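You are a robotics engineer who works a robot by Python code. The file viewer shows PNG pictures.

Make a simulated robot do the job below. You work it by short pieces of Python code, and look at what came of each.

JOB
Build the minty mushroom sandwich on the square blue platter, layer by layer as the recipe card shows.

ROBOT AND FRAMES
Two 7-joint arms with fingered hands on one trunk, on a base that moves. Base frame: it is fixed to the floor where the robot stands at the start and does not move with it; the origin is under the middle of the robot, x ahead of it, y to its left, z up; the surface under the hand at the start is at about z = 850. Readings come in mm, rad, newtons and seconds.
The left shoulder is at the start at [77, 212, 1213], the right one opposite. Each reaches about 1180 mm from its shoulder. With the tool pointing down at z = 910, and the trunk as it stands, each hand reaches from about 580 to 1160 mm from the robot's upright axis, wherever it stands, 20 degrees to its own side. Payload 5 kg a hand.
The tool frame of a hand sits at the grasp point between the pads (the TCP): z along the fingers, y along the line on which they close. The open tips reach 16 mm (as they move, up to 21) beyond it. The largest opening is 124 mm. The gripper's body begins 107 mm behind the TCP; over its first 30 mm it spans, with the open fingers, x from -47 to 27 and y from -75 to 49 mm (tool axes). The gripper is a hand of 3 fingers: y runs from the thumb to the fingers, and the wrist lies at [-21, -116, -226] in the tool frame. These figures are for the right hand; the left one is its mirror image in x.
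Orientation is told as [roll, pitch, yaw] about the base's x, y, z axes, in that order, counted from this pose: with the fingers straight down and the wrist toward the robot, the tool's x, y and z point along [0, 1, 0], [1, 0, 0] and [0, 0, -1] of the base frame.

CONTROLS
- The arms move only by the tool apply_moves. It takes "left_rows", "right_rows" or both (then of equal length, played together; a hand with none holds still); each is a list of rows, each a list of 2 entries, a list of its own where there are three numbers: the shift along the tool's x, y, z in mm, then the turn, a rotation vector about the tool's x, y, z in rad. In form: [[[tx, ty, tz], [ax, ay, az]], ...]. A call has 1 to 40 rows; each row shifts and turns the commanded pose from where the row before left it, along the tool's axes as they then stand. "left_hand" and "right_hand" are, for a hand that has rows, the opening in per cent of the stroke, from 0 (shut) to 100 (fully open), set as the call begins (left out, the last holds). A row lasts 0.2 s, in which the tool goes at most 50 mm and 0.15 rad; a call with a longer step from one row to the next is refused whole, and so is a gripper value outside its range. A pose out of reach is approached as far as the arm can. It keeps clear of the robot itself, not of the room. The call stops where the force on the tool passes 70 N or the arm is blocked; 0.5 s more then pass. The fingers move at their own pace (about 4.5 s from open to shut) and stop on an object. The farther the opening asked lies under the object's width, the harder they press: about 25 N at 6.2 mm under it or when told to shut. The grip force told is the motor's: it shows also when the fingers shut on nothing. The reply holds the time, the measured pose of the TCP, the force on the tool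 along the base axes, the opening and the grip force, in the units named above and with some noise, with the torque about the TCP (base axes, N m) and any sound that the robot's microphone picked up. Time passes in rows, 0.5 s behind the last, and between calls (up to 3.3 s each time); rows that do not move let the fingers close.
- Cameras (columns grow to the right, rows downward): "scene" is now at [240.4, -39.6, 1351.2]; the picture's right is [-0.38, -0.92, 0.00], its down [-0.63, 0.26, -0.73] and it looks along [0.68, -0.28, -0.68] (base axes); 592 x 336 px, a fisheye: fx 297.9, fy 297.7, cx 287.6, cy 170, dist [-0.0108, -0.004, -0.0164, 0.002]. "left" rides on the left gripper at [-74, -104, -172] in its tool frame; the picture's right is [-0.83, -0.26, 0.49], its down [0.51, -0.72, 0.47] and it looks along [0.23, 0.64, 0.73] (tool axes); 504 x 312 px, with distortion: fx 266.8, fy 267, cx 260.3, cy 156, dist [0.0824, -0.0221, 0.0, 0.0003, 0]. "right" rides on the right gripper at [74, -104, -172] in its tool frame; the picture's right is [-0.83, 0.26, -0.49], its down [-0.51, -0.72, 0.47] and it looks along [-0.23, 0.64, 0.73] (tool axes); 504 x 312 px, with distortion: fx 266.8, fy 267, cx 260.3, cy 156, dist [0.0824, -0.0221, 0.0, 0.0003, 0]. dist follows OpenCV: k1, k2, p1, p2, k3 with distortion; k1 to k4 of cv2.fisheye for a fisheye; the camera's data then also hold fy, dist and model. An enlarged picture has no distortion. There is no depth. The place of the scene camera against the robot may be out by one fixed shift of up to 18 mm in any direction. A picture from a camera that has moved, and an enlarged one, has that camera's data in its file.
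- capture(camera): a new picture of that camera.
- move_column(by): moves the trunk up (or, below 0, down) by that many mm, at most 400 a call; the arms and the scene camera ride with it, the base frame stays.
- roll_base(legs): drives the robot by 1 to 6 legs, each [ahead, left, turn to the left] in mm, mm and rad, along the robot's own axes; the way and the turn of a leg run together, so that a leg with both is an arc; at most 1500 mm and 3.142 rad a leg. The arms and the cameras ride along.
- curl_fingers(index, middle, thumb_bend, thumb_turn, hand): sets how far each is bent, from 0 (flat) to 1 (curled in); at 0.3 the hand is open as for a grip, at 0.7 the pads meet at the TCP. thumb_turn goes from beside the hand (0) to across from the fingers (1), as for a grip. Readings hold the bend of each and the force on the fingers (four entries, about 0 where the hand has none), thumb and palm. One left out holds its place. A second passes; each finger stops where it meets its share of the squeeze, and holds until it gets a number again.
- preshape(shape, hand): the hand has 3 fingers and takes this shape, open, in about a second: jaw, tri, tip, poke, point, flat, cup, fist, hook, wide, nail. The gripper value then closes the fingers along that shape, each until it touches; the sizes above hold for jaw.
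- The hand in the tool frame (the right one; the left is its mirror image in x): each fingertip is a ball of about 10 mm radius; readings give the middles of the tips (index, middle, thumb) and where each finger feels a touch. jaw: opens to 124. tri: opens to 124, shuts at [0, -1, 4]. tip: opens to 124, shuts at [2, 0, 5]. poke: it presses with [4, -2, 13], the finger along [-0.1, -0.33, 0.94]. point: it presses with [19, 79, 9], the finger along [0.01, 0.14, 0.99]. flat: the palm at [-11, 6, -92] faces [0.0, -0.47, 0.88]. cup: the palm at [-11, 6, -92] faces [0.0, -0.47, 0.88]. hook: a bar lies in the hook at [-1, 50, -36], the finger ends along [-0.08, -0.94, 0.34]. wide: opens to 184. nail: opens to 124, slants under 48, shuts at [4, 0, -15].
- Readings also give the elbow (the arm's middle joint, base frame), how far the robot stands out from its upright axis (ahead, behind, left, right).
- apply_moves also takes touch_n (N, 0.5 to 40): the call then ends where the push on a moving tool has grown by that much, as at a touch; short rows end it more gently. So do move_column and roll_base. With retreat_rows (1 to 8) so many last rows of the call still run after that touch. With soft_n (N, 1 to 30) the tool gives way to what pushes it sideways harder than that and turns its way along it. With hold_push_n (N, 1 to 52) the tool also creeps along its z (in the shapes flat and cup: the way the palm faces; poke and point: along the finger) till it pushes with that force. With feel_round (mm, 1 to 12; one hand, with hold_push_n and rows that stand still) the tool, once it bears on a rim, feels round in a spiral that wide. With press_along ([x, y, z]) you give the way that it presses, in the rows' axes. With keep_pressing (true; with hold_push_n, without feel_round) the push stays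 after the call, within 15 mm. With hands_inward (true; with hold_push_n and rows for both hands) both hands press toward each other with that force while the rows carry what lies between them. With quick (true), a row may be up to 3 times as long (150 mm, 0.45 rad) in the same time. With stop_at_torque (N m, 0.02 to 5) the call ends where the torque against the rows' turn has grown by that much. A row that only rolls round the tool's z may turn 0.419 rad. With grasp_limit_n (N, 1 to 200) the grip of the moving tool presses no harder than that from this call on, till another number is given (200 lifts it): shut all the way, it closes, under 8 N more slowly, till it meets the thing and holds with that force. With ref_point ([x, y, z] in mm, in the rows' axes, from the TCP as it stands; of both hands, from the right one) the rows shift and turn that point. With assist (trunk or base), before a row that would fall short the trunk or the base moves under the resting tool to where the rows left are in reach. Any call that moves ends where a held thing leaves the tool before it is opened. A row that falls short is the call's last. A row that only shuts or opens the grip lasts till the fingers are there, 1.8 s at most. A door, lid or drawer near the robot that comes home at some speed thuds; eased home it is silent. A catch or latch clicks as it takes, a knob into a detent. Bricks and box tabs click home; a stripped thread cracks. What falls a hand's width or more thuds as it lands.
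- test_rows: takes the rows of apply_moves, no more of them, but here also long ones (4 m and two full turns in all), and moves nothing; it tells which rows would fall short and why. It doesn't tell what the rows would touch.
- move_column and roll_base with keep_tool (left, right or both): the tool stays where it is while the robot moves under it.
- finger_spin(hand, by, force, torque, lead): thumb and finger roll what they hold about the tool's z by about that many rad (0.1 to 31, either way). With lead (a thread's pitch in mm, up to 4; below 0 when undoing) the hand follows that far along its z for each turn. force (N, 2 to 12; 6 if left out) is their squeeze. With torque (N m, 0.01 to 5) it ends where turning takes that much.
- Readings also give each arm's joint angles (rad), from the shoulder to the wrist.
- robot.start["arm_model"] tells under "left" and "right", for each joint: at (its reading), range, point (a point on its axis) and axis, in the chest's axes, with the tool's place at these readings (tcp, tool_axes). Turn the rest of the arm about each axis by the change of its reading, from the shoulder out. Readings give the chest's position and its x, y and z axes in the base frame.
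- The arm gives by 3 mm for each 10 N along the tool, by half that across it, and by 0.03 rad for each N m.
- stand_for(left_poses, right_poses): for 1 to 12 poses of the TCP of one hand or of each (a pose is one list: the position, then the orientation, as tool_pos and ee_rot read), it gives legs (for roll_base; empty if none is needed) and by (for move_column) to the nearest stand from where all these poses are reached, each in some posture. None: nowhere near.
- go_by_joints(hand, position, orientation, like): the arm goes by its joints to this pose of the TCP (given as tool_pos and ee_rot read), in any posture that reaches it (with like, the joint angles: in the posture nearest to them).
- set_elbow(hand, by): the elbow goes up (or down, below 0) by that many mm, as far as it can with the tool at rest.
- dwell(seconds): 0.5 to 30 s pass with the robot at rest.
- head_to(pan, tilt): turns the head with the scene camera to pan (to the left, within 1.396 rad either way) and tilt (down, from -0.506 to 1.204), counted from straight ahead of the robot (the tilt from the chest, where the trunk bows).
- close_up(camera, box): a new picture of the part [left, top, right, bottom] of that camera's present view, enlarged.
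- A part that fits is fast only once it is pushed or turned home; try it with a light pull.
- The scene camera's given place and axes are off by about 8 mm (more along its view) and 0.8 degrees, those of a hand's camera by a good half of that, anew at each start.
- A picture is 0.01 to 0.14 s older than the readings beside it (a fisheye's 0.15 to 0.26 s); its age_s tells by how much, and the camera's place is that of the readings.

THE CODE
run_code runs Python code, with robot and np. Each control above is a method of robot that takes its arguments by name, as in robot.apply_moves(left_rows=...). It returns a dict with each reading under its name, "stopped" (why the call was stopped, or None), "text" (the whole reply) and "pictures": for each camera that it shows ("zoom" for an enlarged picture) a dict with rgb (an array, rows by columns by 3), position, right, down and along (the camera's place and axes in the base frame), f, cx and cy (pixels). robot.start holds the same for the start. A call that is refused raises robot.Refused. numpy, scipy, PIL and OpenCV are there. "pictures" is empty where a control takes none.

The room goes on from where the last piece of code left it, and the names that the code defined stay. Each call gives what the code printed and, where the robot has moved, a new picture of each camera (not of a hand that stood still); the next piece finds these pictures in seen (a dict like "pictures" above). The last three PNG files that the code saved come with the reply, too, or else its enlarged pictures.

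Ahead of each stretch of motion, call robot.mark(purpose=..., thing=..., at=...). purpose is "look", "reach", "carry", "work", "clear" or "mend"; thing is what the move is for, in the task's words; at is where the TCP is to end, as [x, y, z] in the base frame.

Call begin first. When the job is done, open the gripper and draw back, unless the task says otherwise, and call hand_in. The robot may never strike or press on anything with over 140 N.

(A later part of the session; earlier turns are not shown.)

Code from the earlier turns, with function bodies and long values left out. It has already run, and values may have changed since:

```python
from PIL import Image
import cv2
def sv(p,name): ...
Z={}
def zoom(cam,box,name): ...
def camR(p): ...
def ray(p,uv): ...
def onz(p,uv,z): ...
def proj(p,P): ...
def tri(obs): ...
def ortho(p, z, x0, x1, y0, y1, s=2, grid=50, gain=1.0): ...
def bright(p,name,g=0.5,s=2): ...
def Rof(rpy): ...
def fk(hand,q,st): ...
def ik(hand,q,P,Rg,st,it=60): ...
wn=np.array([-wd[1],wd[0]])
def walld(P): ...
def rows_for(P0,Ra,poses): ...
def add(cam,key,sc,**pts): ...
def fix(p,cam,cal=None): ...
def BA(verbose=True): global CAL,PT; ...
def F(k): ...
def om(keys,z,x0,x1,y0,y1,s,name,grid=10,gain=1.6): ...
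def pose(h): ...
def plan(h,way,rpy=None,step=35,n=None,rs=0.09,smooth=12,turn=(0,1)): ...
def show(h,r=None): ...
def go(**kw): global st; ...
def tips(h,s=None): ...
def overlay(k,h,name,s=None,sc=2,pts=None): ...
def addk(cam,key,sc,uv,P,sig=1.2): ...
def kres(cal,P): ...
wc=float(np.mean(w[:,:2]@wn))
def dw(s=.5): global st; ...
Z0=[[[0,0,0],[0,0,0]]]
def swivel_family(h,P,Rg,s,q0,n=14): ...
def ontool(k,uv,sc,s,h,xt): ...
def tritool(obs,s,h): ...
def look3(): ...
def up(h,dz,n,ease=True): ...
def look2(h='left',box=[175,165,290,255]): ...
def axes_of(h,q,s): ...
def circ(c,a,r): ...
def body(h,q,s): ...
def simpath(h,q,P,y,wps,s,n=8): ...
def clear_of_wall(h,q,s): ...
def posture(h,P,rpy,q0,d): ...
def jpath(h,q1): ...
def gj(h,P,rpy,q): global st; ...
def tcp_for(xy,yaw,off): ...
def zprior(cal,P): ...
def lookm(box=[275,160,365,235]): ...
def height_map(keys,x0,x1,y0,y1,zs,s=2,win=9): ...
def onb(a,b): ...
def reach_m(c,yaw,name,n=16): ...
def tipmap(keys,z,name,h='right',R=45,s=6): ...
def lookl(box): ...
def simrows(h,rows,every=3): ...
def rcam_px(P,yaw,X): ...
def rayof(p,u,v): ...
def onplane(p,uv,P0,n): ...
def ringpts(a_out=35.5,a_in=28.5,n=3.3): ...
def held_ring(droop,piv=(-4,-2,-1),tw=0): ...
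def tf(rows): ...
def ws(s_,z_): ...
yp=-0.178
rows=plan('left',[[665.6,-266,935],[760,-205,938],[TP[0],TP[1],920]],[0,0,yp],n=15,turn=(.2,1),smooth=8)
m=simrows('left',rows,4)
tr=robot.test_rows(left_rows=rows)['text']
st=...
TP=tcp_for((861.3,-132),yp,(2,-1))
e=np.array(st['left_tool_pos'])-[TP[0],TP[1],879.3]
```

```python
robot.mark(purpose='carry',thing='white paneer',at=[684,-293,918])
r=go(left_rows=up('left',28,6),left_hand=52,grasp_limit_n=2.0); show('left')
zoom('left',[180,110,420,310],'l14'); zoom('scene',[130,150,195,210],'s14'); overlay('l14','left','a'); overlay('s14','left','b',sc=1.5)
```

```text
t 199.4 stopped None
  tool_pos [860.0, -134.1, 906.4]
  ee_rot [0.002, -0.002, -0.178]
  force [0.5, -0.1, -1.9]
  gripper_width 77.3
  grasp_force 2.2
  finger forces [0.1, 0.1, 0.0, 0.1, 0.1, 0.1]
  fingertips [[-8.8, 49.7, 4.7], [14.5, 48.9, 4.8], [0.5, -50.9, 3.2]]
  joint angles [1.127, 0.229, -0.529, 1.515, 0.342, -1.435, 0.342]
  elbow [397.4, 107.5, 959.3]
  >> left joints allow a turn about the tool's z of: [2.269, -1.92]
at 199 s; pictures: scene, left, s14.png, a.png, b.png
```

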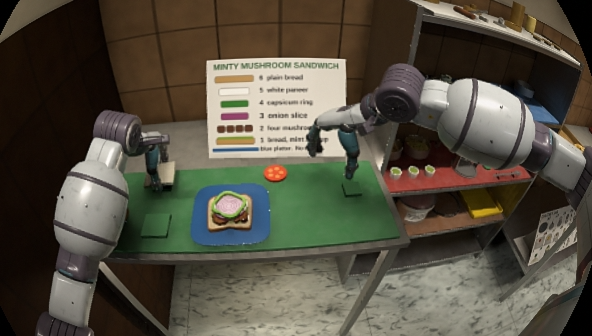

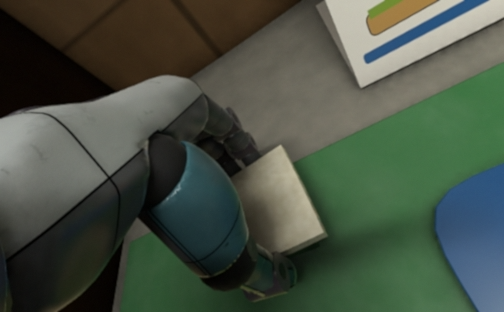

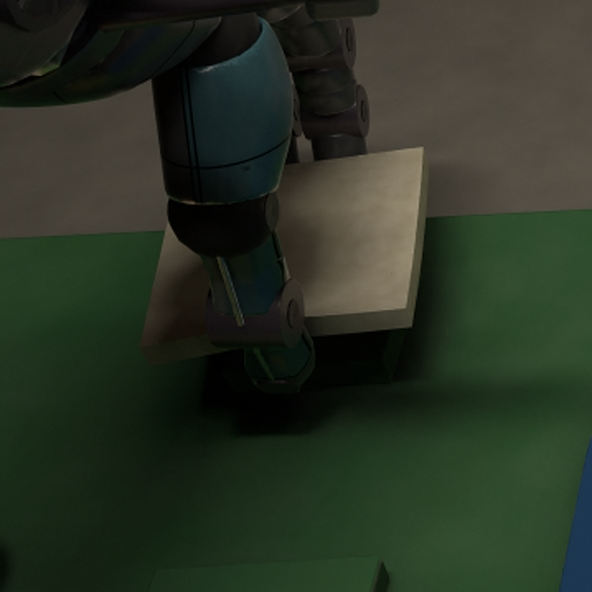

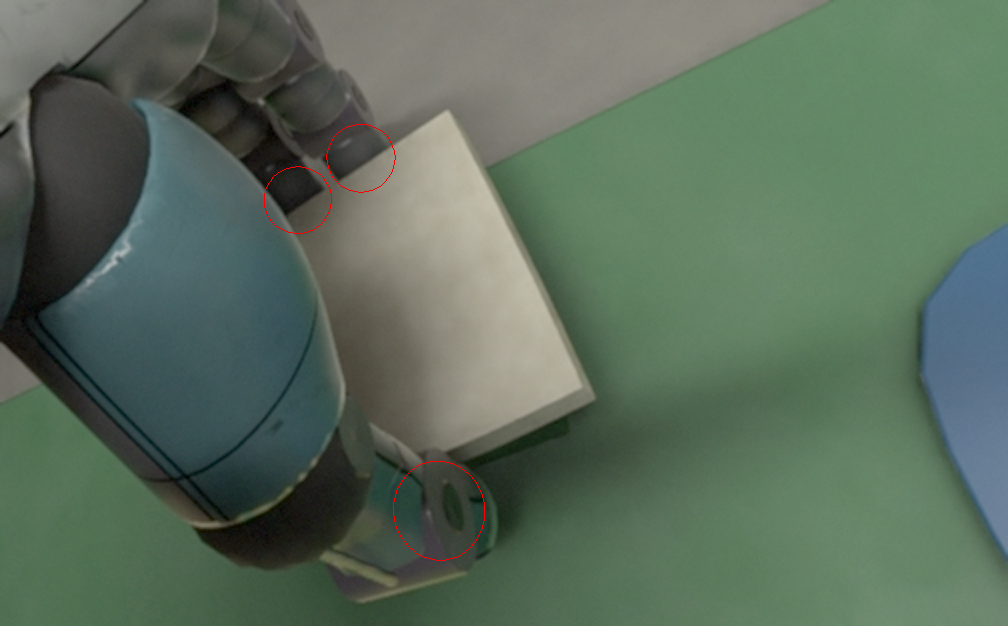

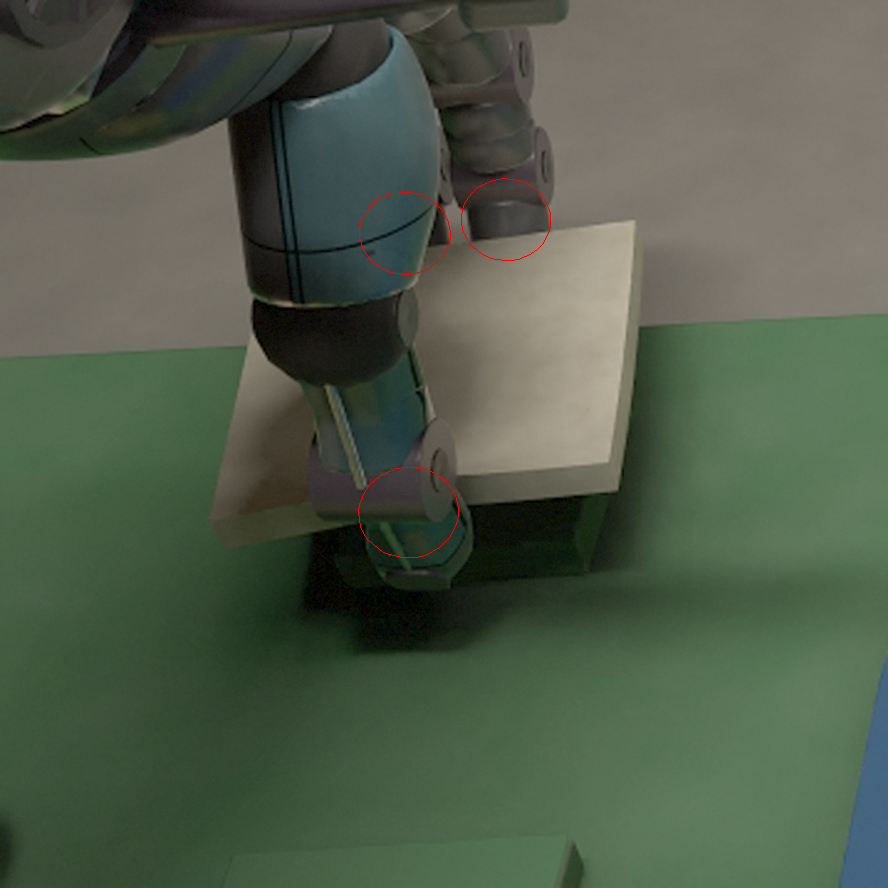

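```python
yb=-0.262; T=tcp_for((683.5,-292),yb,(1.8,-2)); print(T)
rows=plan('left',[[845,-148,928],[780,-206,935],[T[0],T[1],933]],[0,0,yb],n=15)
m=simrows('left',rows,4); tr=robot.test_rows(left_rows=rows)['text']; print(m,tr[:160])
if m>25 and tr.startswith('every row'):
    robot.mark(purpose='carry',thing='white paneer',at=[float(T[0]),float(T[1]),917])
    r=go(left_rows=rows); show('left'); print(clear_of_wall('left',np.array(st['left_joint angles']),st))
    zoom('left',[180,110,420,310],'l14'); zoom('scene',[180,155,275,245],'s14'); zoom('right',[0,0,190,118],'r14')
    bright(Z['s14'],'b.png',.6,1.5); bright(Z['r14'],'c.png',.6,2); om(['s14','l14','r14'],st['left_tool_pos'][2]+1,620,750,-357,-227,4,'map',gain=1.2)
```

```text
[ 684.966 -294.257]
0 [ 858. -136.  909.] 0.0 [ 1.12  0.23 -0.53  1.53  0.34 -1.44  0.35] {'wrist': 173, 'elbow': 42, 'fore': 108}
4 [ 820. -171.  931.] 0.0 [ 1.1   0.21 -0.55  1.65  0.32 -1.53  0.39] {'wrist': 214, 'elbow': 52, 'fore': 137}
8 [ 749. -235.  934.] 0.0 [ 1.04  0.17 -0.63  1.8   0.26 -1.63  0.47] {'wrist': 289, 'elbow': 81, 'fore': 195}
12 [ 694. -286.  933.] 0.0 [ 1.    0.12 -0.7   1.89  0.2  -1.69  0.53] {'wrist': 349, 'elbow': 108, 'fore': 243}
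14 [ 685. -294.  933.] 0.0 [ 1.    0.11 -0.71  1.9   0.19 -1.7   0.54] {'wrist': 358, 'elbow': 113, 'fore': 251}
42 every row is in reach
left fingertips at the last pose, as now bent (base frame): [[732.0, -315.0, 930.0], [738.0, -292.0, 929.0], [638.0, -281.0, 932.0]]
t 202.9 stopped None
  tool_pos [687.4, -292.3, 932.9]
  ee_rot [-0.004, 0.006, -0.26]
  force [-0.2, -0.2, -1.4]
  gripper_width 77.3
  grasp_force 1.5
  finger forces [0.0, 0.0, 0.1, 0.0, 0.0, 0.0]
  fingertips [[-8.8, 49.7, 4.7], [14.5, 48.9, 4.8], [0.5, -50.9, 3.2]]
  joint angles [1.121, 0.223, -0.859, 1.887, 0.326, -1.655, 0.71]
  elbow [390.2, 94.2, 952.5]
  >> left joints allow a turn about the tool's z of: [3.84, -0.524]
{'wrist': 356, 'elbow': 51, 'fore': 226}
at 203 s; pictures: scene, left, b.png, c.png, map.png
```

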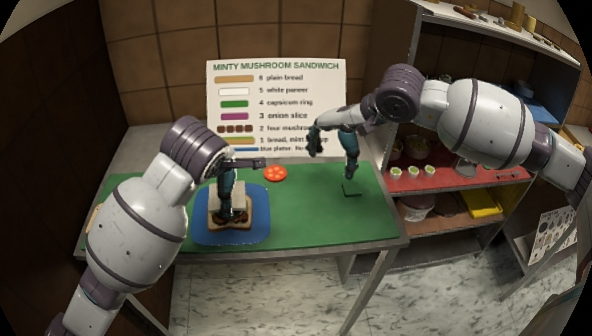

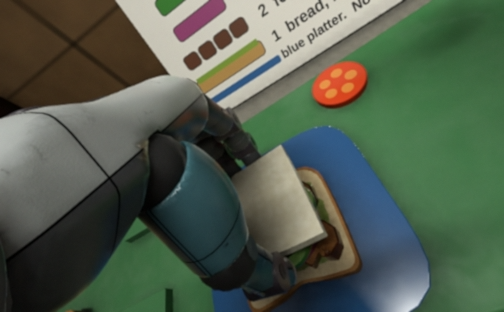

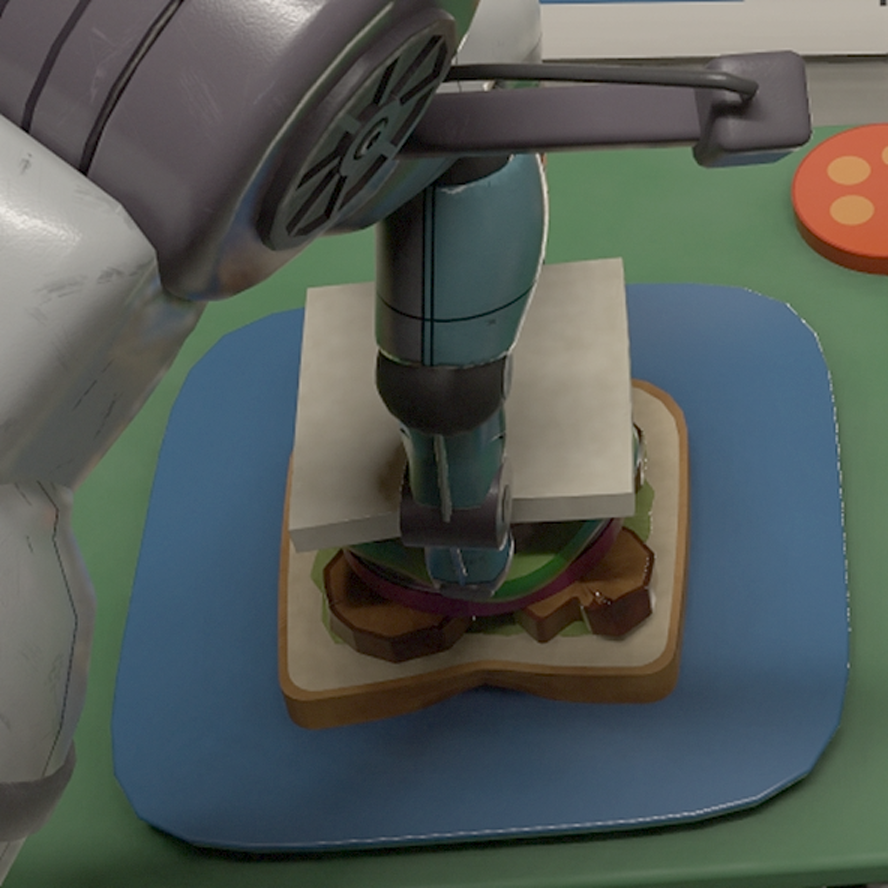

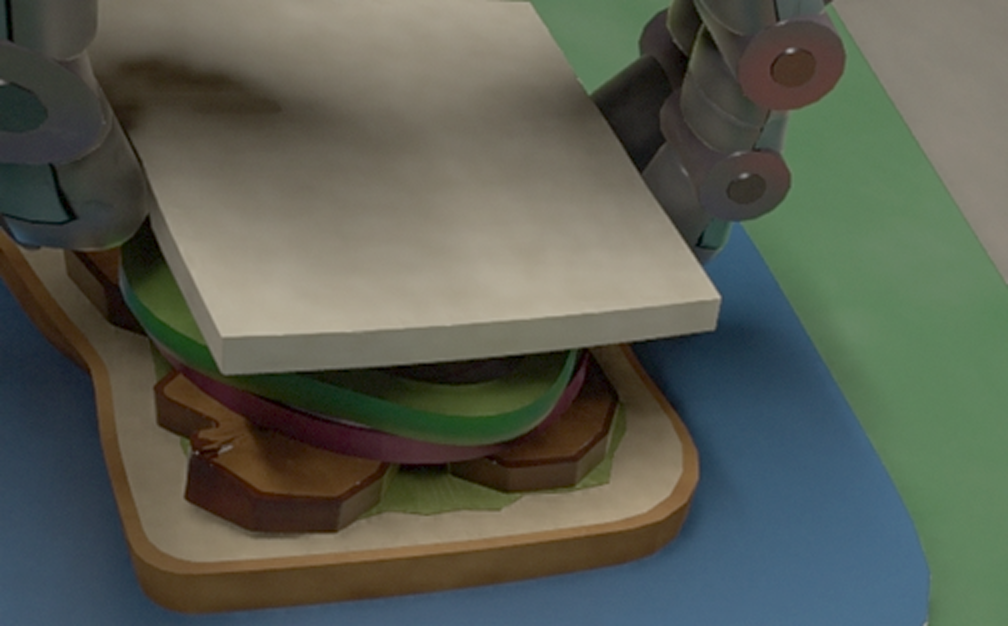

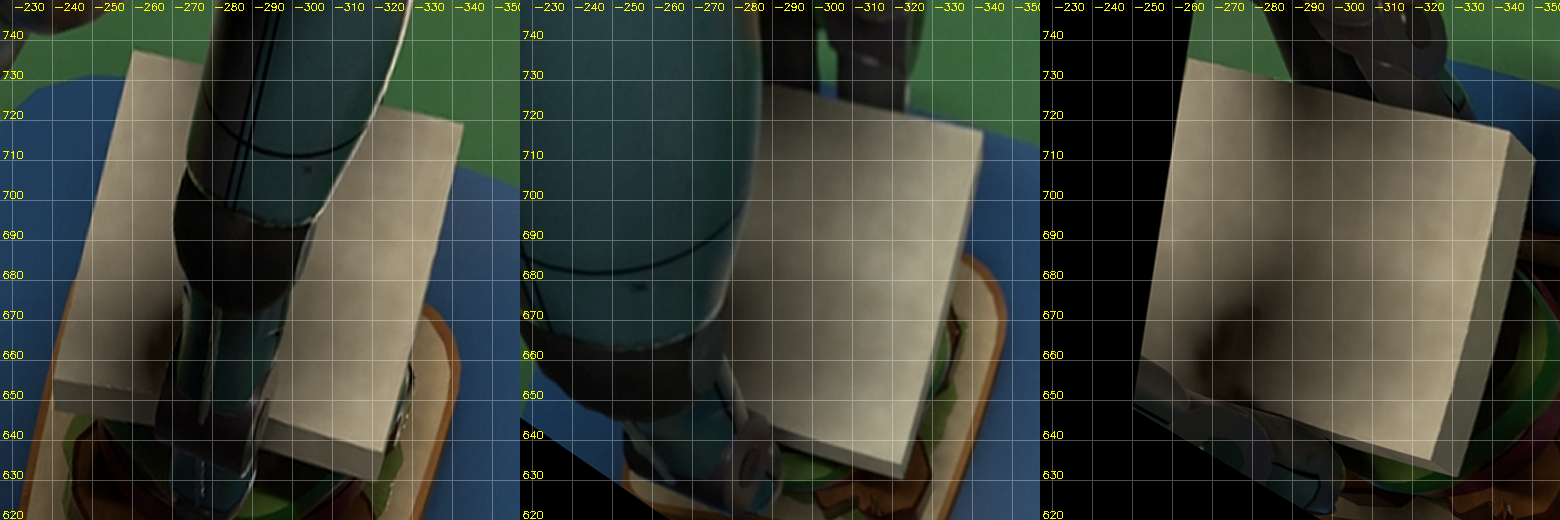

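```python
robot.mark(purpose='carry',thing='white paneer',at=[685,-292.5,916.5])
r=go(left_rows=plan('left',[[685,-292.5,916.5]],[0,0,yb],n=5)); show('left')
robot.mark(purpose='clear',thing='white paneer',at=[685,-292.5,950])
r=go(left_rows=Z0*2,left_hand=82); show('left'); print(clear_of_wall('left',np.array(st['left_joint angles']),st))
zoom('scene',[180,155,275,245],'s14'); zoom('right',[0,0,190,118],'r14')
bright(Z['s14'],'b.png',.6,1.5); bright(Z['r14'],'c.png',.6,2); om(['s14','r14'],918,620,750,-357,-227,4,'map',gain=1.2)
```

```text
t 204.3 stopped None
  tool_pos [684.6, -294.6, 917.7]
  ee_rot [0.006, -0.002, -0.258]
  force [-0.8, 0.3, 0.4]
  gripper_width 77.3
  grasp_force 2.3
  finger forces [0.1, 0.0, 0.0, 0.0, 0.1, 0.0]
  fingertips [[-8.8, 49.7, 4.7], [14.5, 48.9, 4.8], [0.5, -50.9, 3.2]]
  joint angles [1.1, 0.229, -0.873, 1.885, 0.3, -1.63, 0.714]
  elbow [379.8, 102.2, 943.4]
  >> left joints allow a turn about the tool's z of: [3.84, -0.698]
t 205.3 stopped None
  tool_pos [684.7, -294.6, 917.9]
  ee_rot [0.006, -0.002, -0.258]
  force [0.5, -0.1, -0.6]
  gripper_width 101.1
  grasp_force 0.0
  finger forces [0.0, 0.0, 0.1, 0.1, 0.0, 0.1]
  fingertips [[-8.6, 60.5, 4.9], [15.4, 60.9, 4.9], [-0.2, -62.4, 2.1]]
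  joint angles [1.1, 0.229, -0.873, 1.887, 0.3, -1.63, 0.714]
  elbow [379.8, 102.2, 943.4]
  >> left_mean force: [0.3, -0.04, -0.23]
  >> right_mean force: [-0.13, -0.21, -0.21]
  >> left joints allow a turn about the tool's z of: [3.84, -0.698]
{'wrist': 358, 'elbow': 51, 'fore': 228}
at 205 s; pictures: scene, left, b.png, c.png, map.png
```

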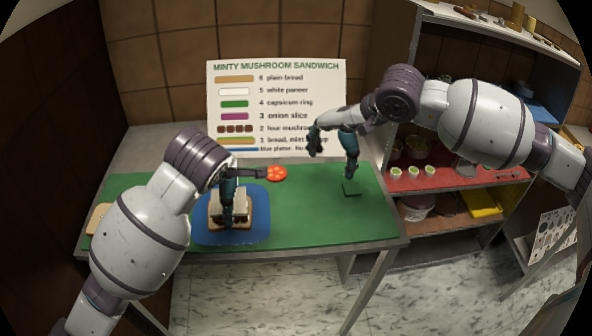

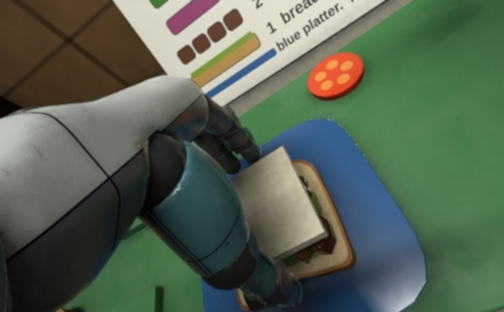

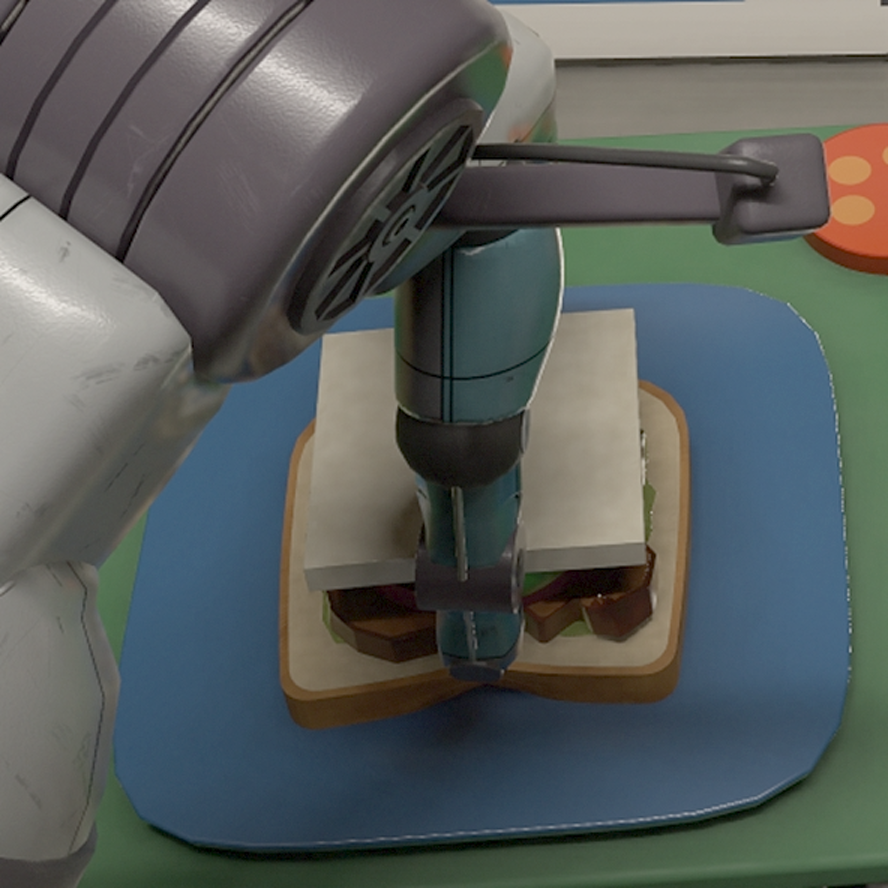

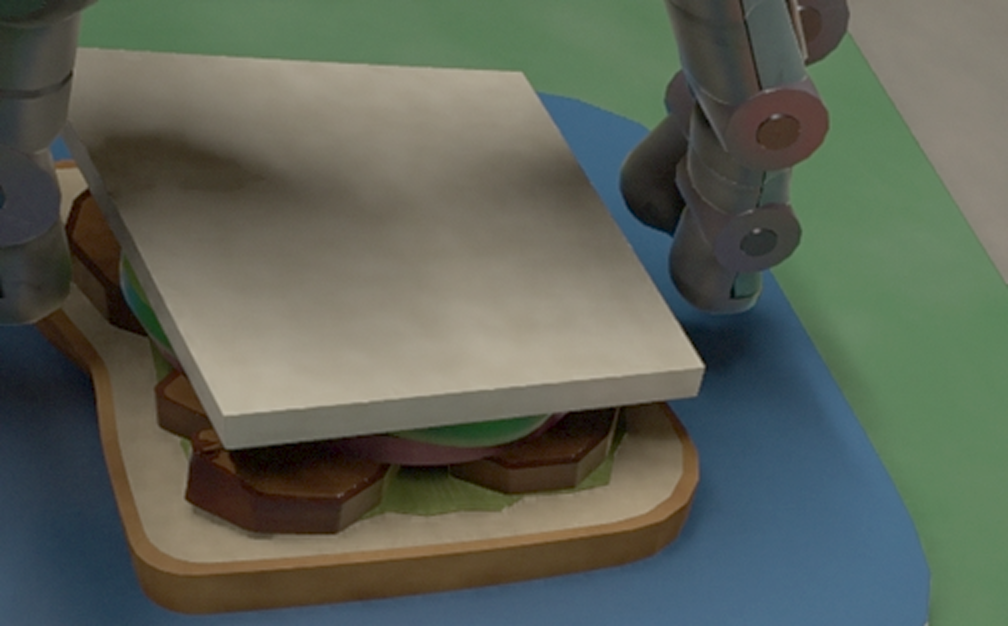

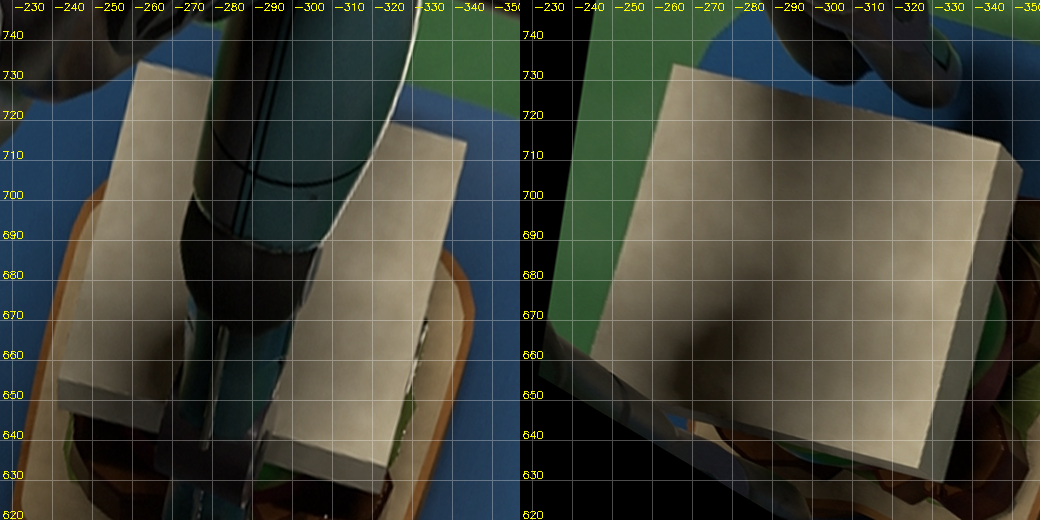

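```python
ks=[]
for k in Z:
    try:
        p_=F(k); uv=proj(p_,np.array([[760,35,886.]]))[0]; H_,W_=p_['rgb'].shape[:2]
        if 0<uv[0]<W_ and 0<uv[1]<H_ and (np.array([760,35,886.])-p_['position'])@np.array(p_['along'])>0: ks.append(k); print(k,uv.round(0),np.round(p_['position']),round(p_['f']))
    except Exception as e: pass
print(ks)
if ks: om(ks[:4],886,680,840,-45,115,3,'map',gain=2.2)
print(walld(np.array([760,35,0])))
for rpy in ([0,0,-0.35],[0,0,-0.22],[0.08,0,-0.3]):
  for z_ in (878,920):
    fam=swivel_family('left',[760,33,z_],Rof(rpy),st,np.array([1.0,0.2,-0.2,1.8,0.5,-1.5,0.0]),n=8)
    print(rpy,z_)
    for o in fam[::2]: print('  ',o[0].round(2),o[1][3].round(0),clear_of_wall('left',o[0],st))
```

```text
s_l [ 32. 371.] [ 246.  -48. 1352.] 1096
r_l [42. 87.] [ 467. -250. 1326.] 500
s_right [236. 304.] [ 246.  -48. 1352.] 138
r0 [24. 65.] [ 467. -250. 1326.] 267
s0 [166. 187.] [ 246.  -48. 1352.] 298
s1 [ 92. 206.] [ 246. -243. 1352.] 298
l2 [160. 270.] [ 591. -151. 1102.] 267
l2_b [ 12. 242.] [ 591. -151. 1102.] 469
s2_a [ 36. 365.] [ 246. -242. 1352.] 1162
s3_a [ 39. 316.] [ 246. -242. 1351.] 1155
s3_w [318. 125.] [ 246. -242. 1351.] 233
l7_b [ 33. 234.] [ 587. -151. 1099.] 468
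s7_a [ 82. 309.] [ 235. -242. 1389.] 1145
s8_a [ 18. 290.] [ 234. -242. 1389.] 1288
l10_b [ 27. 233.] [ 587. -151. 1094.] 468
s10_a [ 18. 315.] [ 234. -242. 1389.] 1288
s11_r [189. 373.] [ 216. -242. 1432.] 1462
s11_w [311. 232.] [ 216. -242. 1432.] 453
['s_l', 'r_l', 's_right', 'r0', 's0', 's1', 'l2', 'l2_b', 's2_a', 's3_a', 's3_w', 'l7_b', 's7_a', 's8_a', 'l10_b', 's10_a', 's11_r', 's11_w']
100.46039787598727
[0, 0, -0.35] 878
   [ 1.01  0.74 -0.63  1.79  0.77 -1.22  0.29] [ 294.  324. 1004.] {'wrist': 16, 'elbow': -140, 'fore': -63}
   [ 0.93  0.64 -0.48  1.79  0.71 -1.31  0.2 ] [287. 291. 966.] {'wrist': 19, 'elbow': -106, 'fore': -46}
   [ 0.87  0.53 -0.34  1.79  0.64 -1.39  0.09] [281. 249. 932.] {'wrist': 22, 'elbow': -65, 'fore': -27}
   [ 0.83  0.41 -0.21  1.79  0.56 -1.46 -0.02] [279. 201. 903.] {'wrist': 26, 'elbow': -15, 'fore': -9}
   [ 0.82  0.35 -0.15  1.79  0.51 -1.5  -0.08] [278. 175. 892.] {'wrist': 26, 'elbow': 11, 'fore': 1}
   [ 0.81  0.22 -0.04  1.79  0.42 -1.56 -0.2 ] [280. 121. 875.] {'wrist': 22, 'elbow': 65, 'fore': 24}
   [ 0.81  0.09  0.07  1.79  0.32 -1.61 -0.33] [285.  65. 867.] {'wrist': 18, 'elbow': 118, 'fore': 46}
   [ 0.83 -0.03  0.18  1.79  0.21 -1.65 -0.46] [292.   9. 868.] {'wrist': 15, 'elbow': 167, 'fore': 63}
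[0, 0, -0.35] 920
   [ 1.05  0.75 -0.61  1.83  0.81 -1.29  0.3 ] [ 305.  327. 1017.] {'wrist': 16, 'elbow': -146, 'fore': -66}
   [ 0.97  0.65 -0.46  1.83  0.74 -1.38  0.21] [300. 293. 979.] {'wrist': 18, 'elbow': -113, 'fore': -49}
   [ 0.92  0.54 -0.33  1.83  0.66 -1.46  0.11] [297. 252. 944.] {'wrist': 21, 'elbow': -71, 'fore': -30}
   [ 0.88  0.42 -0.2   1.83  0.58 -1.54 -0.  ] [297. 204. 915.] {'wrist': 25, 'elbow': -23, 'fore': -12}
   [ 0.87  0.35 -0.15  1.83  0.53 -1.58 -0.06] [297. 178. 904.] {'wrist': 26, 'elbow': 3, 'fore': -1}
   [ 0.86  0.23 -0.03  1.83  0.43 -1.64 -0.18] [300. 123. 887.] {'wrist': 23, 'elbow': 57, 'fore': 20}
   [ 0.86  0.1   0.07  1.83  0.32 -1.69 -0.31] [305.  68. 879.] {'wrist': 19, 'elbow': 109, 'fore': 43}
   [ 0.88 -0.02  0.18  1.83  0.21 -1.72 -0.44] [313.  12. 880.] {'wrist': 15, 'elbow': 159, 'fore': 60}
[0, 0, -0.22] 878
   [ 0.99  0.72 -0.62  1.82  0.67 -1.27  0.43] [294. 317. 997.] {'wrist': 30, 'elbow': -134, 'fore': -51}
   [ 0.92  0.62 -0.47  1.82  0.61 -1.35  0.33] [286. 283. 959.] {'wrist': 33, 'elbow': -99, 'fore': -34}
   [ 0.86  0.51 -0.34  1.82  0.54 -1.42  0.22] [280. 240. 925.] {'wrist': 36, 'elbow': -55, 'fore': -14}
   [ 0.82  0.39 -0.21  1.82  0.45 -1.48  0.1 ] [276. 191. 897.] {'wrist': 40, 'elbow': -4, 'fore': 5}
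   [ 0.81  0.33 -0.15  1.82  0.41 -1.51  0.04] [275. 165. 886.] {'wrist': 41, 'elbow': 23, 'fore': 15}
   [ 0.8   0.2  -0.04  1.82  0.32 -1.56 -0.09] [276. 109. 870.] {'wrist': 37, 'elbow': 78, 'fore': 38}
   [ 0.8   0.07  0.07  1.82  0.22 -1.6  -0.23] [280.  52. 863.] {'wrist': 33, 'elbow': 132, 'fore': 61}
   [ 0.81 -0.06  0.18  1.82  0.11 -1.62 -0.36] [287.  -4. 866.] {'wrist': 30, 'elbow': 182, 'fore': 78}
[0, 0, -0.22] 920
   [ 1.04  0.73 -0.61  1.85  0.71 -1.34  0.44] [ 306.  321. 1010.] {'wrist': 30, 'elbow': -140, 'fore': -54}
   [ 0.96  0.63 -0.46  1.85  0.64 -1.42  0.34] [300. 286. 972.] {'wrist': 33, 'elbow': -106, 'fore': -37}
   [ 0.91  0.52 -0.33  1.85  0.56 -1.49  0.23] [296. 243. 938.] {'wrist': 36, 'elbow': -62, 'fore': -17}
   [ 0.87  0.39 -0.21  1.85  0.47 -1.56  0.11] [295. 194. 909.] {'wrist': 40, 'elbow': -12, 'fore': 2}
   [ 0.86  0.33 -0.15  1.85  0.43 -1.59  0.05] [295. 167. 898.] {'wrist': 41, 'elbow': 14, 'fore': 12}
   [ 0.85  0.2  -0.04  1.85  0.33 -1.64 -0.08] [297. 112. 882.] {'wrist': 38, 'elbow': 69, 'fore': 34}
   [ 0.85  0.08  0.07  1.85  0.22 -1.68 -0.21] [301.  56. 875.] {'wrist': 34, 'elbow': 123, 'fore': 57}
   [ 0.86 -0.05  0.17  1.85  0.11 -1.7  -0.34] [308.  -0. 878.] {'wrist': 30, 'elbow': 173, 'fore': 75}
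[0.08, 0, -0.3] 878
   [ 1.02  0.73 -0.67  1.82  0.66 -1.27  0.37] [ 299.  321. 1005.] {'wrist': 38, 'elbow': -139, 'fore': -48}
   [ 0.94  0.64 -0.52  1.82  0.6  -1.34  0.26] [290. 288. 967.] {'wrist': 41, 'elbow': -105, 'fore': -33}
   [ 0.88  0.53 -0.38  1.82  0.53 -1.41  0.15] [283. 248. 932.] {'wrist': 44, 'elbow': -63, 'fore': -13}
   [ 0.83  0.41 -0.25  1.82  0.45 -1.47  0.03] [278. 200. 902.] {'wrist': 47, 'elbow': -14, 'fore': 7}
   [ 0.82  0.35 -0.19  1.82  0.41 -1.5  -0.03] [277. 174. 890.] {'wrist': 49, 'elbow': 13, 'fore': 17}
   [ 0.8   0.22 -0.08  1.82  0.31 -1.55 -0.16] [276. 119. 872.] {'wrist': 47, 'elbow': 69, 'fore': 39}
   [ 0.79  0.09  0.03  1.82  0.22 -1.59 -0.3 ] [279.  62. 864.] {'wrist': 43, 'elbow': 123, 'fore': 62}
   [ 0.81 -0.04  0.14  1.82  0.12 -1.61 -0.43] [284.   5. 864.] {'wrist': 40, 'elbow': 175, 'fore': 82}
[0.08, 0, -0.3] 920
   [ 1.07  0.74 -0.65  1.86  0.7  -1.33  0.37] [ 311.  325. 1019.] {'wrist': 38, 'elbow': -145, 'fore': -51}
   [ 0.99  0.65 -0.51  1.86  0.63 -1.41  0.27] [304. 292. 980.] {'wrist': 40, 'elbow': -112, 'fore': -36}
   [ 0.92  0.54 -0.37  1.86  0.56 -1.48  0.16] [300. 251. 945.] {'wrist': 43, 'elbow': -71, 'fore': -16}
   [ 0.88  0.42 -0.25  1.86  0.47 -1.55  0.04] [297. 203. 915.] {'wrist': 47, 'elbow': -22, 'fore': 4}
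   [ 0.87  0.35 -0.19  1.86  0.42 -1.58 -0.02] [296. 177. 903.] {'wrist': 49, 'elbow': 4, 'fore': 14}
   [ 0.85  0.23 -0.08  1.86  0.33 -1.63 -0.15] [297. 122. 885.] {'wrist': 48, 'elbow': 59, 'fore': 35}
   [ 0.85  0.1   0.03  1.86  0.22 -1.67 -0.28] [300.  66. 876.] {'wrist': 44, 'elbow': 114, 'fore': 58}
   [ 0.86 -0.03  0.13  1.86  0.12 -1.69 -0.41] [305.   9. 876.] {'wrist': 40, 'elbow': 166, 'fore': 78}
at 205 s; pictures: map.png
```

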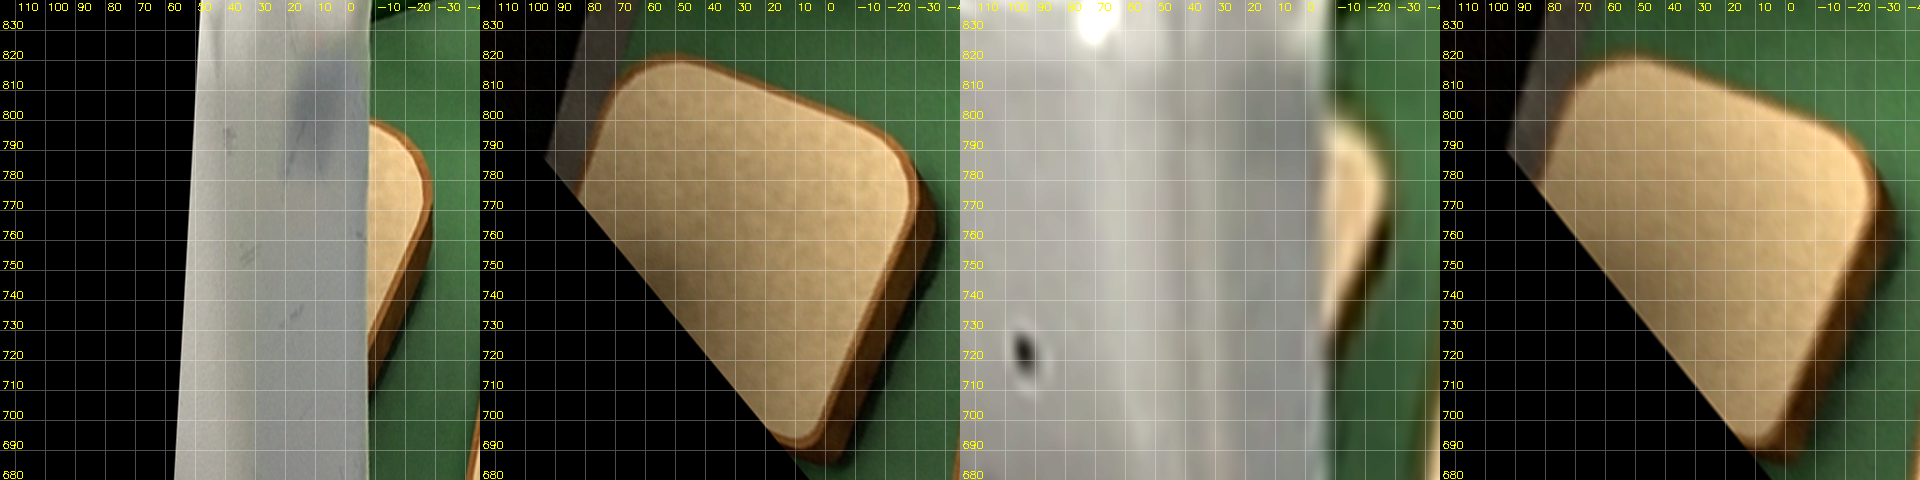

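```python
zoom('scene',[70,190,130,260],'sB')
om(['s11_r','l2_b','sB'],886,680,840,-45,115,4,'map',gain=2.2)
ims=[]
for k in ['s11_w','l2','sB']:
    im=ortho(F(k),850,660,900,-20,180,3,10,3)
    for xx in range(660,900,8):
        yy=(wc-wn[0]*xx)/wn[1]; cv2.circle(im,(int((180-yy)*3),int((900-xx)*3)),1,(255,0,0),-1)
    ims.append(im)
Image.fromarray(np.hstack(ims)).save('map2.png')
```

```text
at 205 s; pictures: sB.png, map.png, map2.png
```

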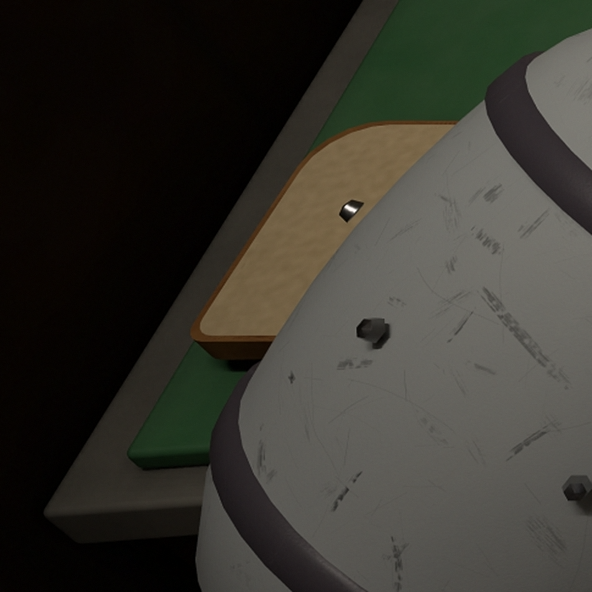

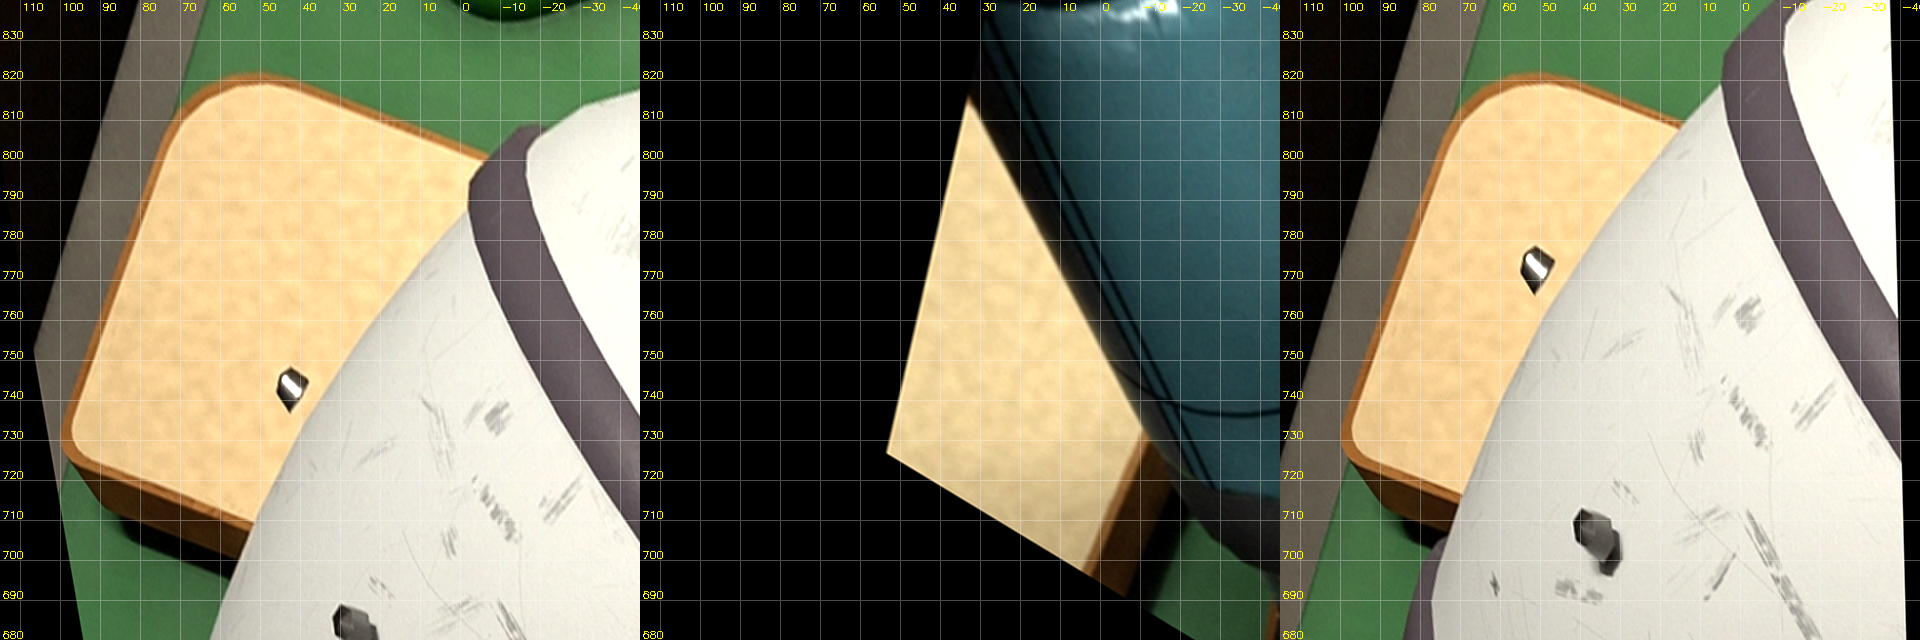

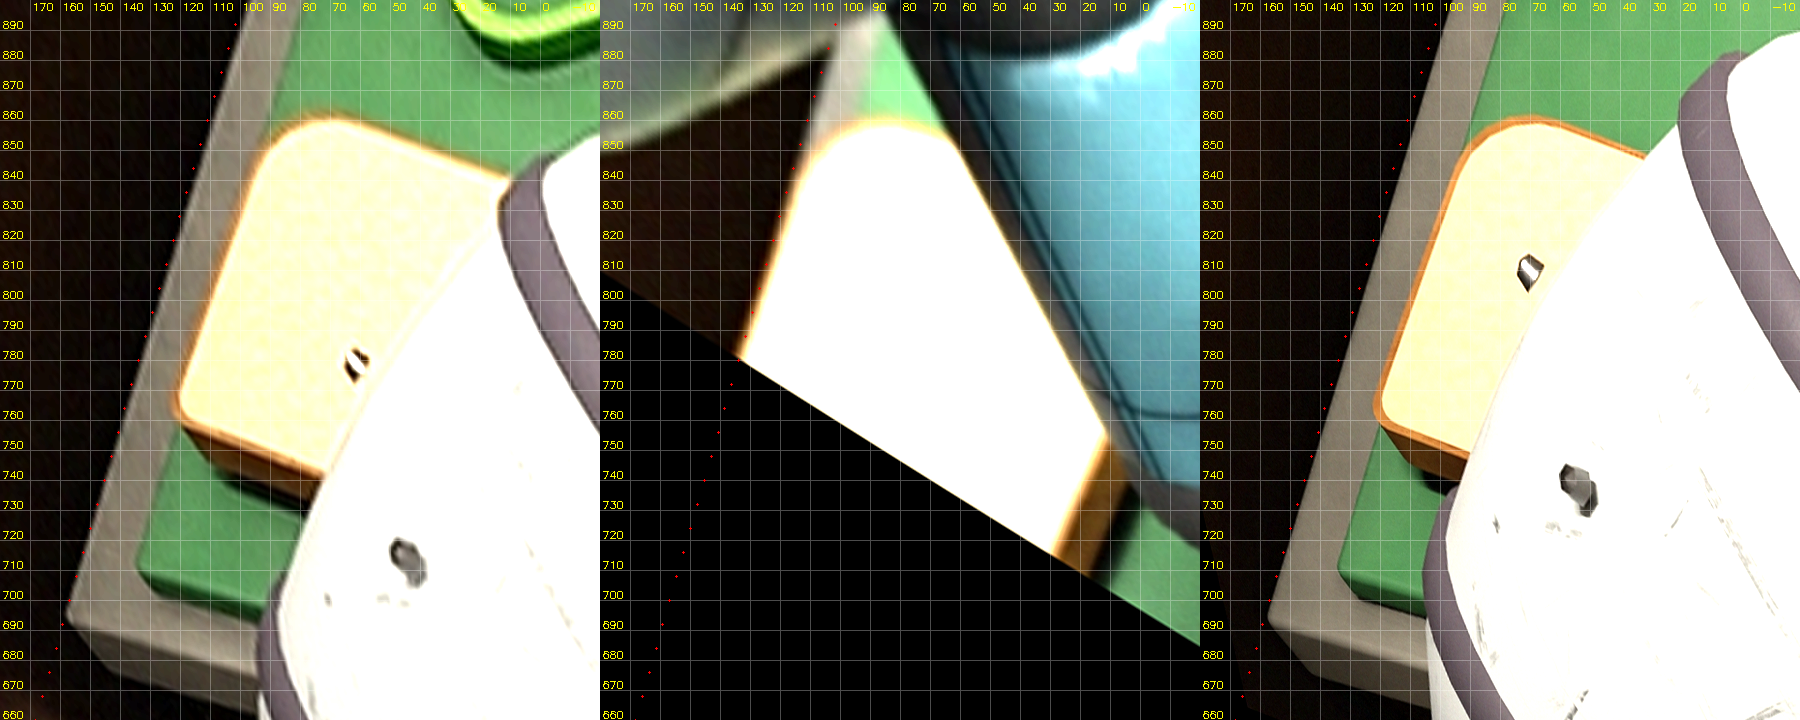

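```python
r=go(left_rows=up('left',27,4),left_hand=100); show('left'); print(clear_of_wall('left',np.array(st['left_joint angles']),st))
PB=np.array([760.1,34.4]); rpyB=[0.04,-0.012,-0.325]; TB=tcp_for(PB,rpyB[2],(2,-0.5)); print(TB)
q1=posture('left',[TB[0],TB[1],922],rpyB,np.array([0.86,0.15,0.03,1.83,0.35,-1.66,-0.25]),195); print(q1.round(2))
for o in jpath('left',q1): print(o)
```

```text
t 206.5 stopped None
  tool_pos [683.5, -292.4, 944.4]
  ee_rot [0.006, -0.004, -0.258]
  force [0.8, 0.3, -0.6]
  gripper_width 121.5
  grasp_force 0.1
  finger forces [0.0, 0.1, 0.1, 0.0, 0.0, 0.0]
  fingertips [[-9.6, 67.5, 5.8], [16.1, 70.8, 5.0], [0.6, -72.3, 2.1]]
  joint angles [1.126, 0.22, -0.853, 1.908, 0.319, -1.677, 0.709]
  elbow [393.0, 95.5, 952.6]
  >> left joints allow a turn about the tool's z of: [3.84, -0.524]
{'wrist': 357, 'elbow': 52, 'fore': 227}
[759.935  32.345]
[ 0.85  0.09  0.06  1.85  0.26 -1.67 -0.31]
([686.0, -293.0, 945.0], {'wrist': 357, 'elbow': 52, 'fore': 227})
([718.0, -249.0, 967.0], {'wrist': 303, 'elbow': 66, 'fore': 198})
([745.0, -191.0, 976.0], {'wrist': 243, 'elbow': 82, 'fore': 166})
([762.0, -123.0, 972.0], {'wrist': 178, 'elbow': 98, 'fore': 132})
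([768.0, -48.0, 953.0], {'wrist': 109, 'elbow': 110, 'fore': 91})
([760.0, 32.0, 922.0], {'wrist': 31, 'elbow': 118, 'fore': 54})
at 207 s; pictures: scene, left
```

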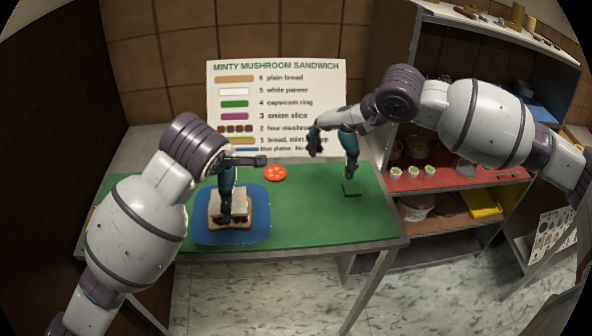

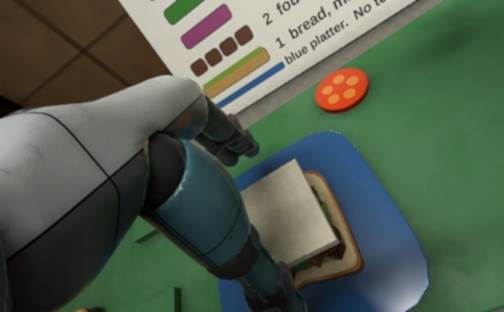

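```python
zoom('scene',[40,90,280,330],'sW')
b_=body('left',np.array(st['left_joint angles']),st); overlay('sW','left','a',sc=1.7,pts=b_['wrist']+b_['fore'])
```

```text
at 207 s; pictures: sW.png, a.png
```

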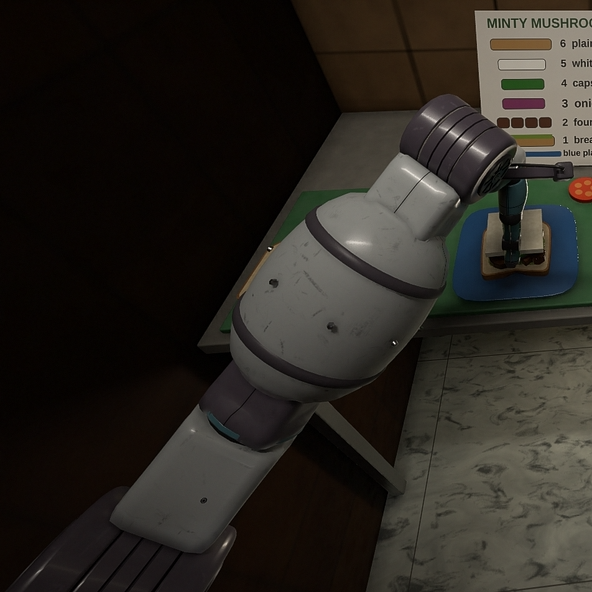

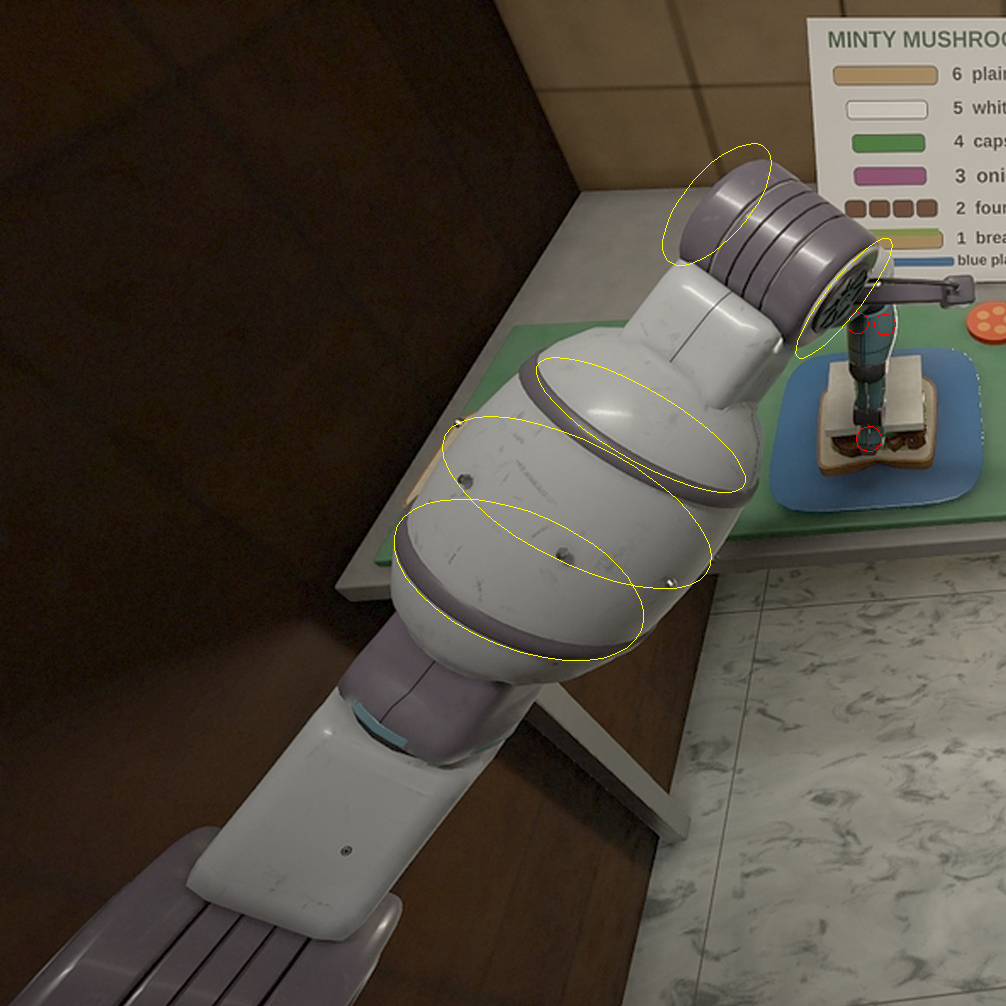

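```python
robot.mark(purpose='reach',thing='plain bread',at=[float(TB[0]),float(TB[1]),877.5])
gj('left',[TB[0],TB[1],922],rpyB,q1); show('left'); print(clear_of_wall('left',np.array(st['left_joint angles']),st)); print(tips('left').round(1))
zoom('left',[120,90,420,310],'l14'); zoom('scene',[70,180,150,260],'s14'); tipmap(['l14','s14'],886,'map',h='left',R=90,s=4)
zoom('scene',[180,155,275,245],'sP'); zoom('right',[0,0,190,118],'rP'); om(['sP','rP'],919,620,750,-357,-227,4,'map2',gain=1.2); tipmap(['l14','s14'],886,'map',h='left',R=90,s=4)
```

```text
t 208.9 stopped stopped (left hand): the arm was blocked (forearm on something outside); the commanded pose is now the measured one
  tool_pos [741.2, -111.1, 919.8]
  ee_rot [-0.003, 0.029, -0.302]
  force [-0.1, 0.1, 0.7]
  gripper_width 122.4
  grasp_force 0.0
  finger forces [0.0, 0.0, 0.0, 0.1, 0.0, 0.0]
  fingertips [[-8.2, 71.1, 3.9], [16.1, 70.8, 5.0], [-0.1, -72.3, 1.6]]
  joint angles [0.986, 0.38, -0.522, 1.869, 0.475, -1.566, 0.344]
  elbow [337.8, 178.9, 930.1]
  >> the left forearm leant on something, up to 78 N
  >> stops so far: 1
  >> stopped (left hand): the arm was blocked (forearm on something outside); the commanded pose is now the measured one
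{'wrist': 164, 'elbow': -10, 'fore': 82}
[[ 806.5 -140.   913.9]
 [ 813.4 -116.7  912.7]
 [ 672.1  -89.7  920.3]]
at 209 s; pictures: scene, left, rP.png, map2.png, map.png
```

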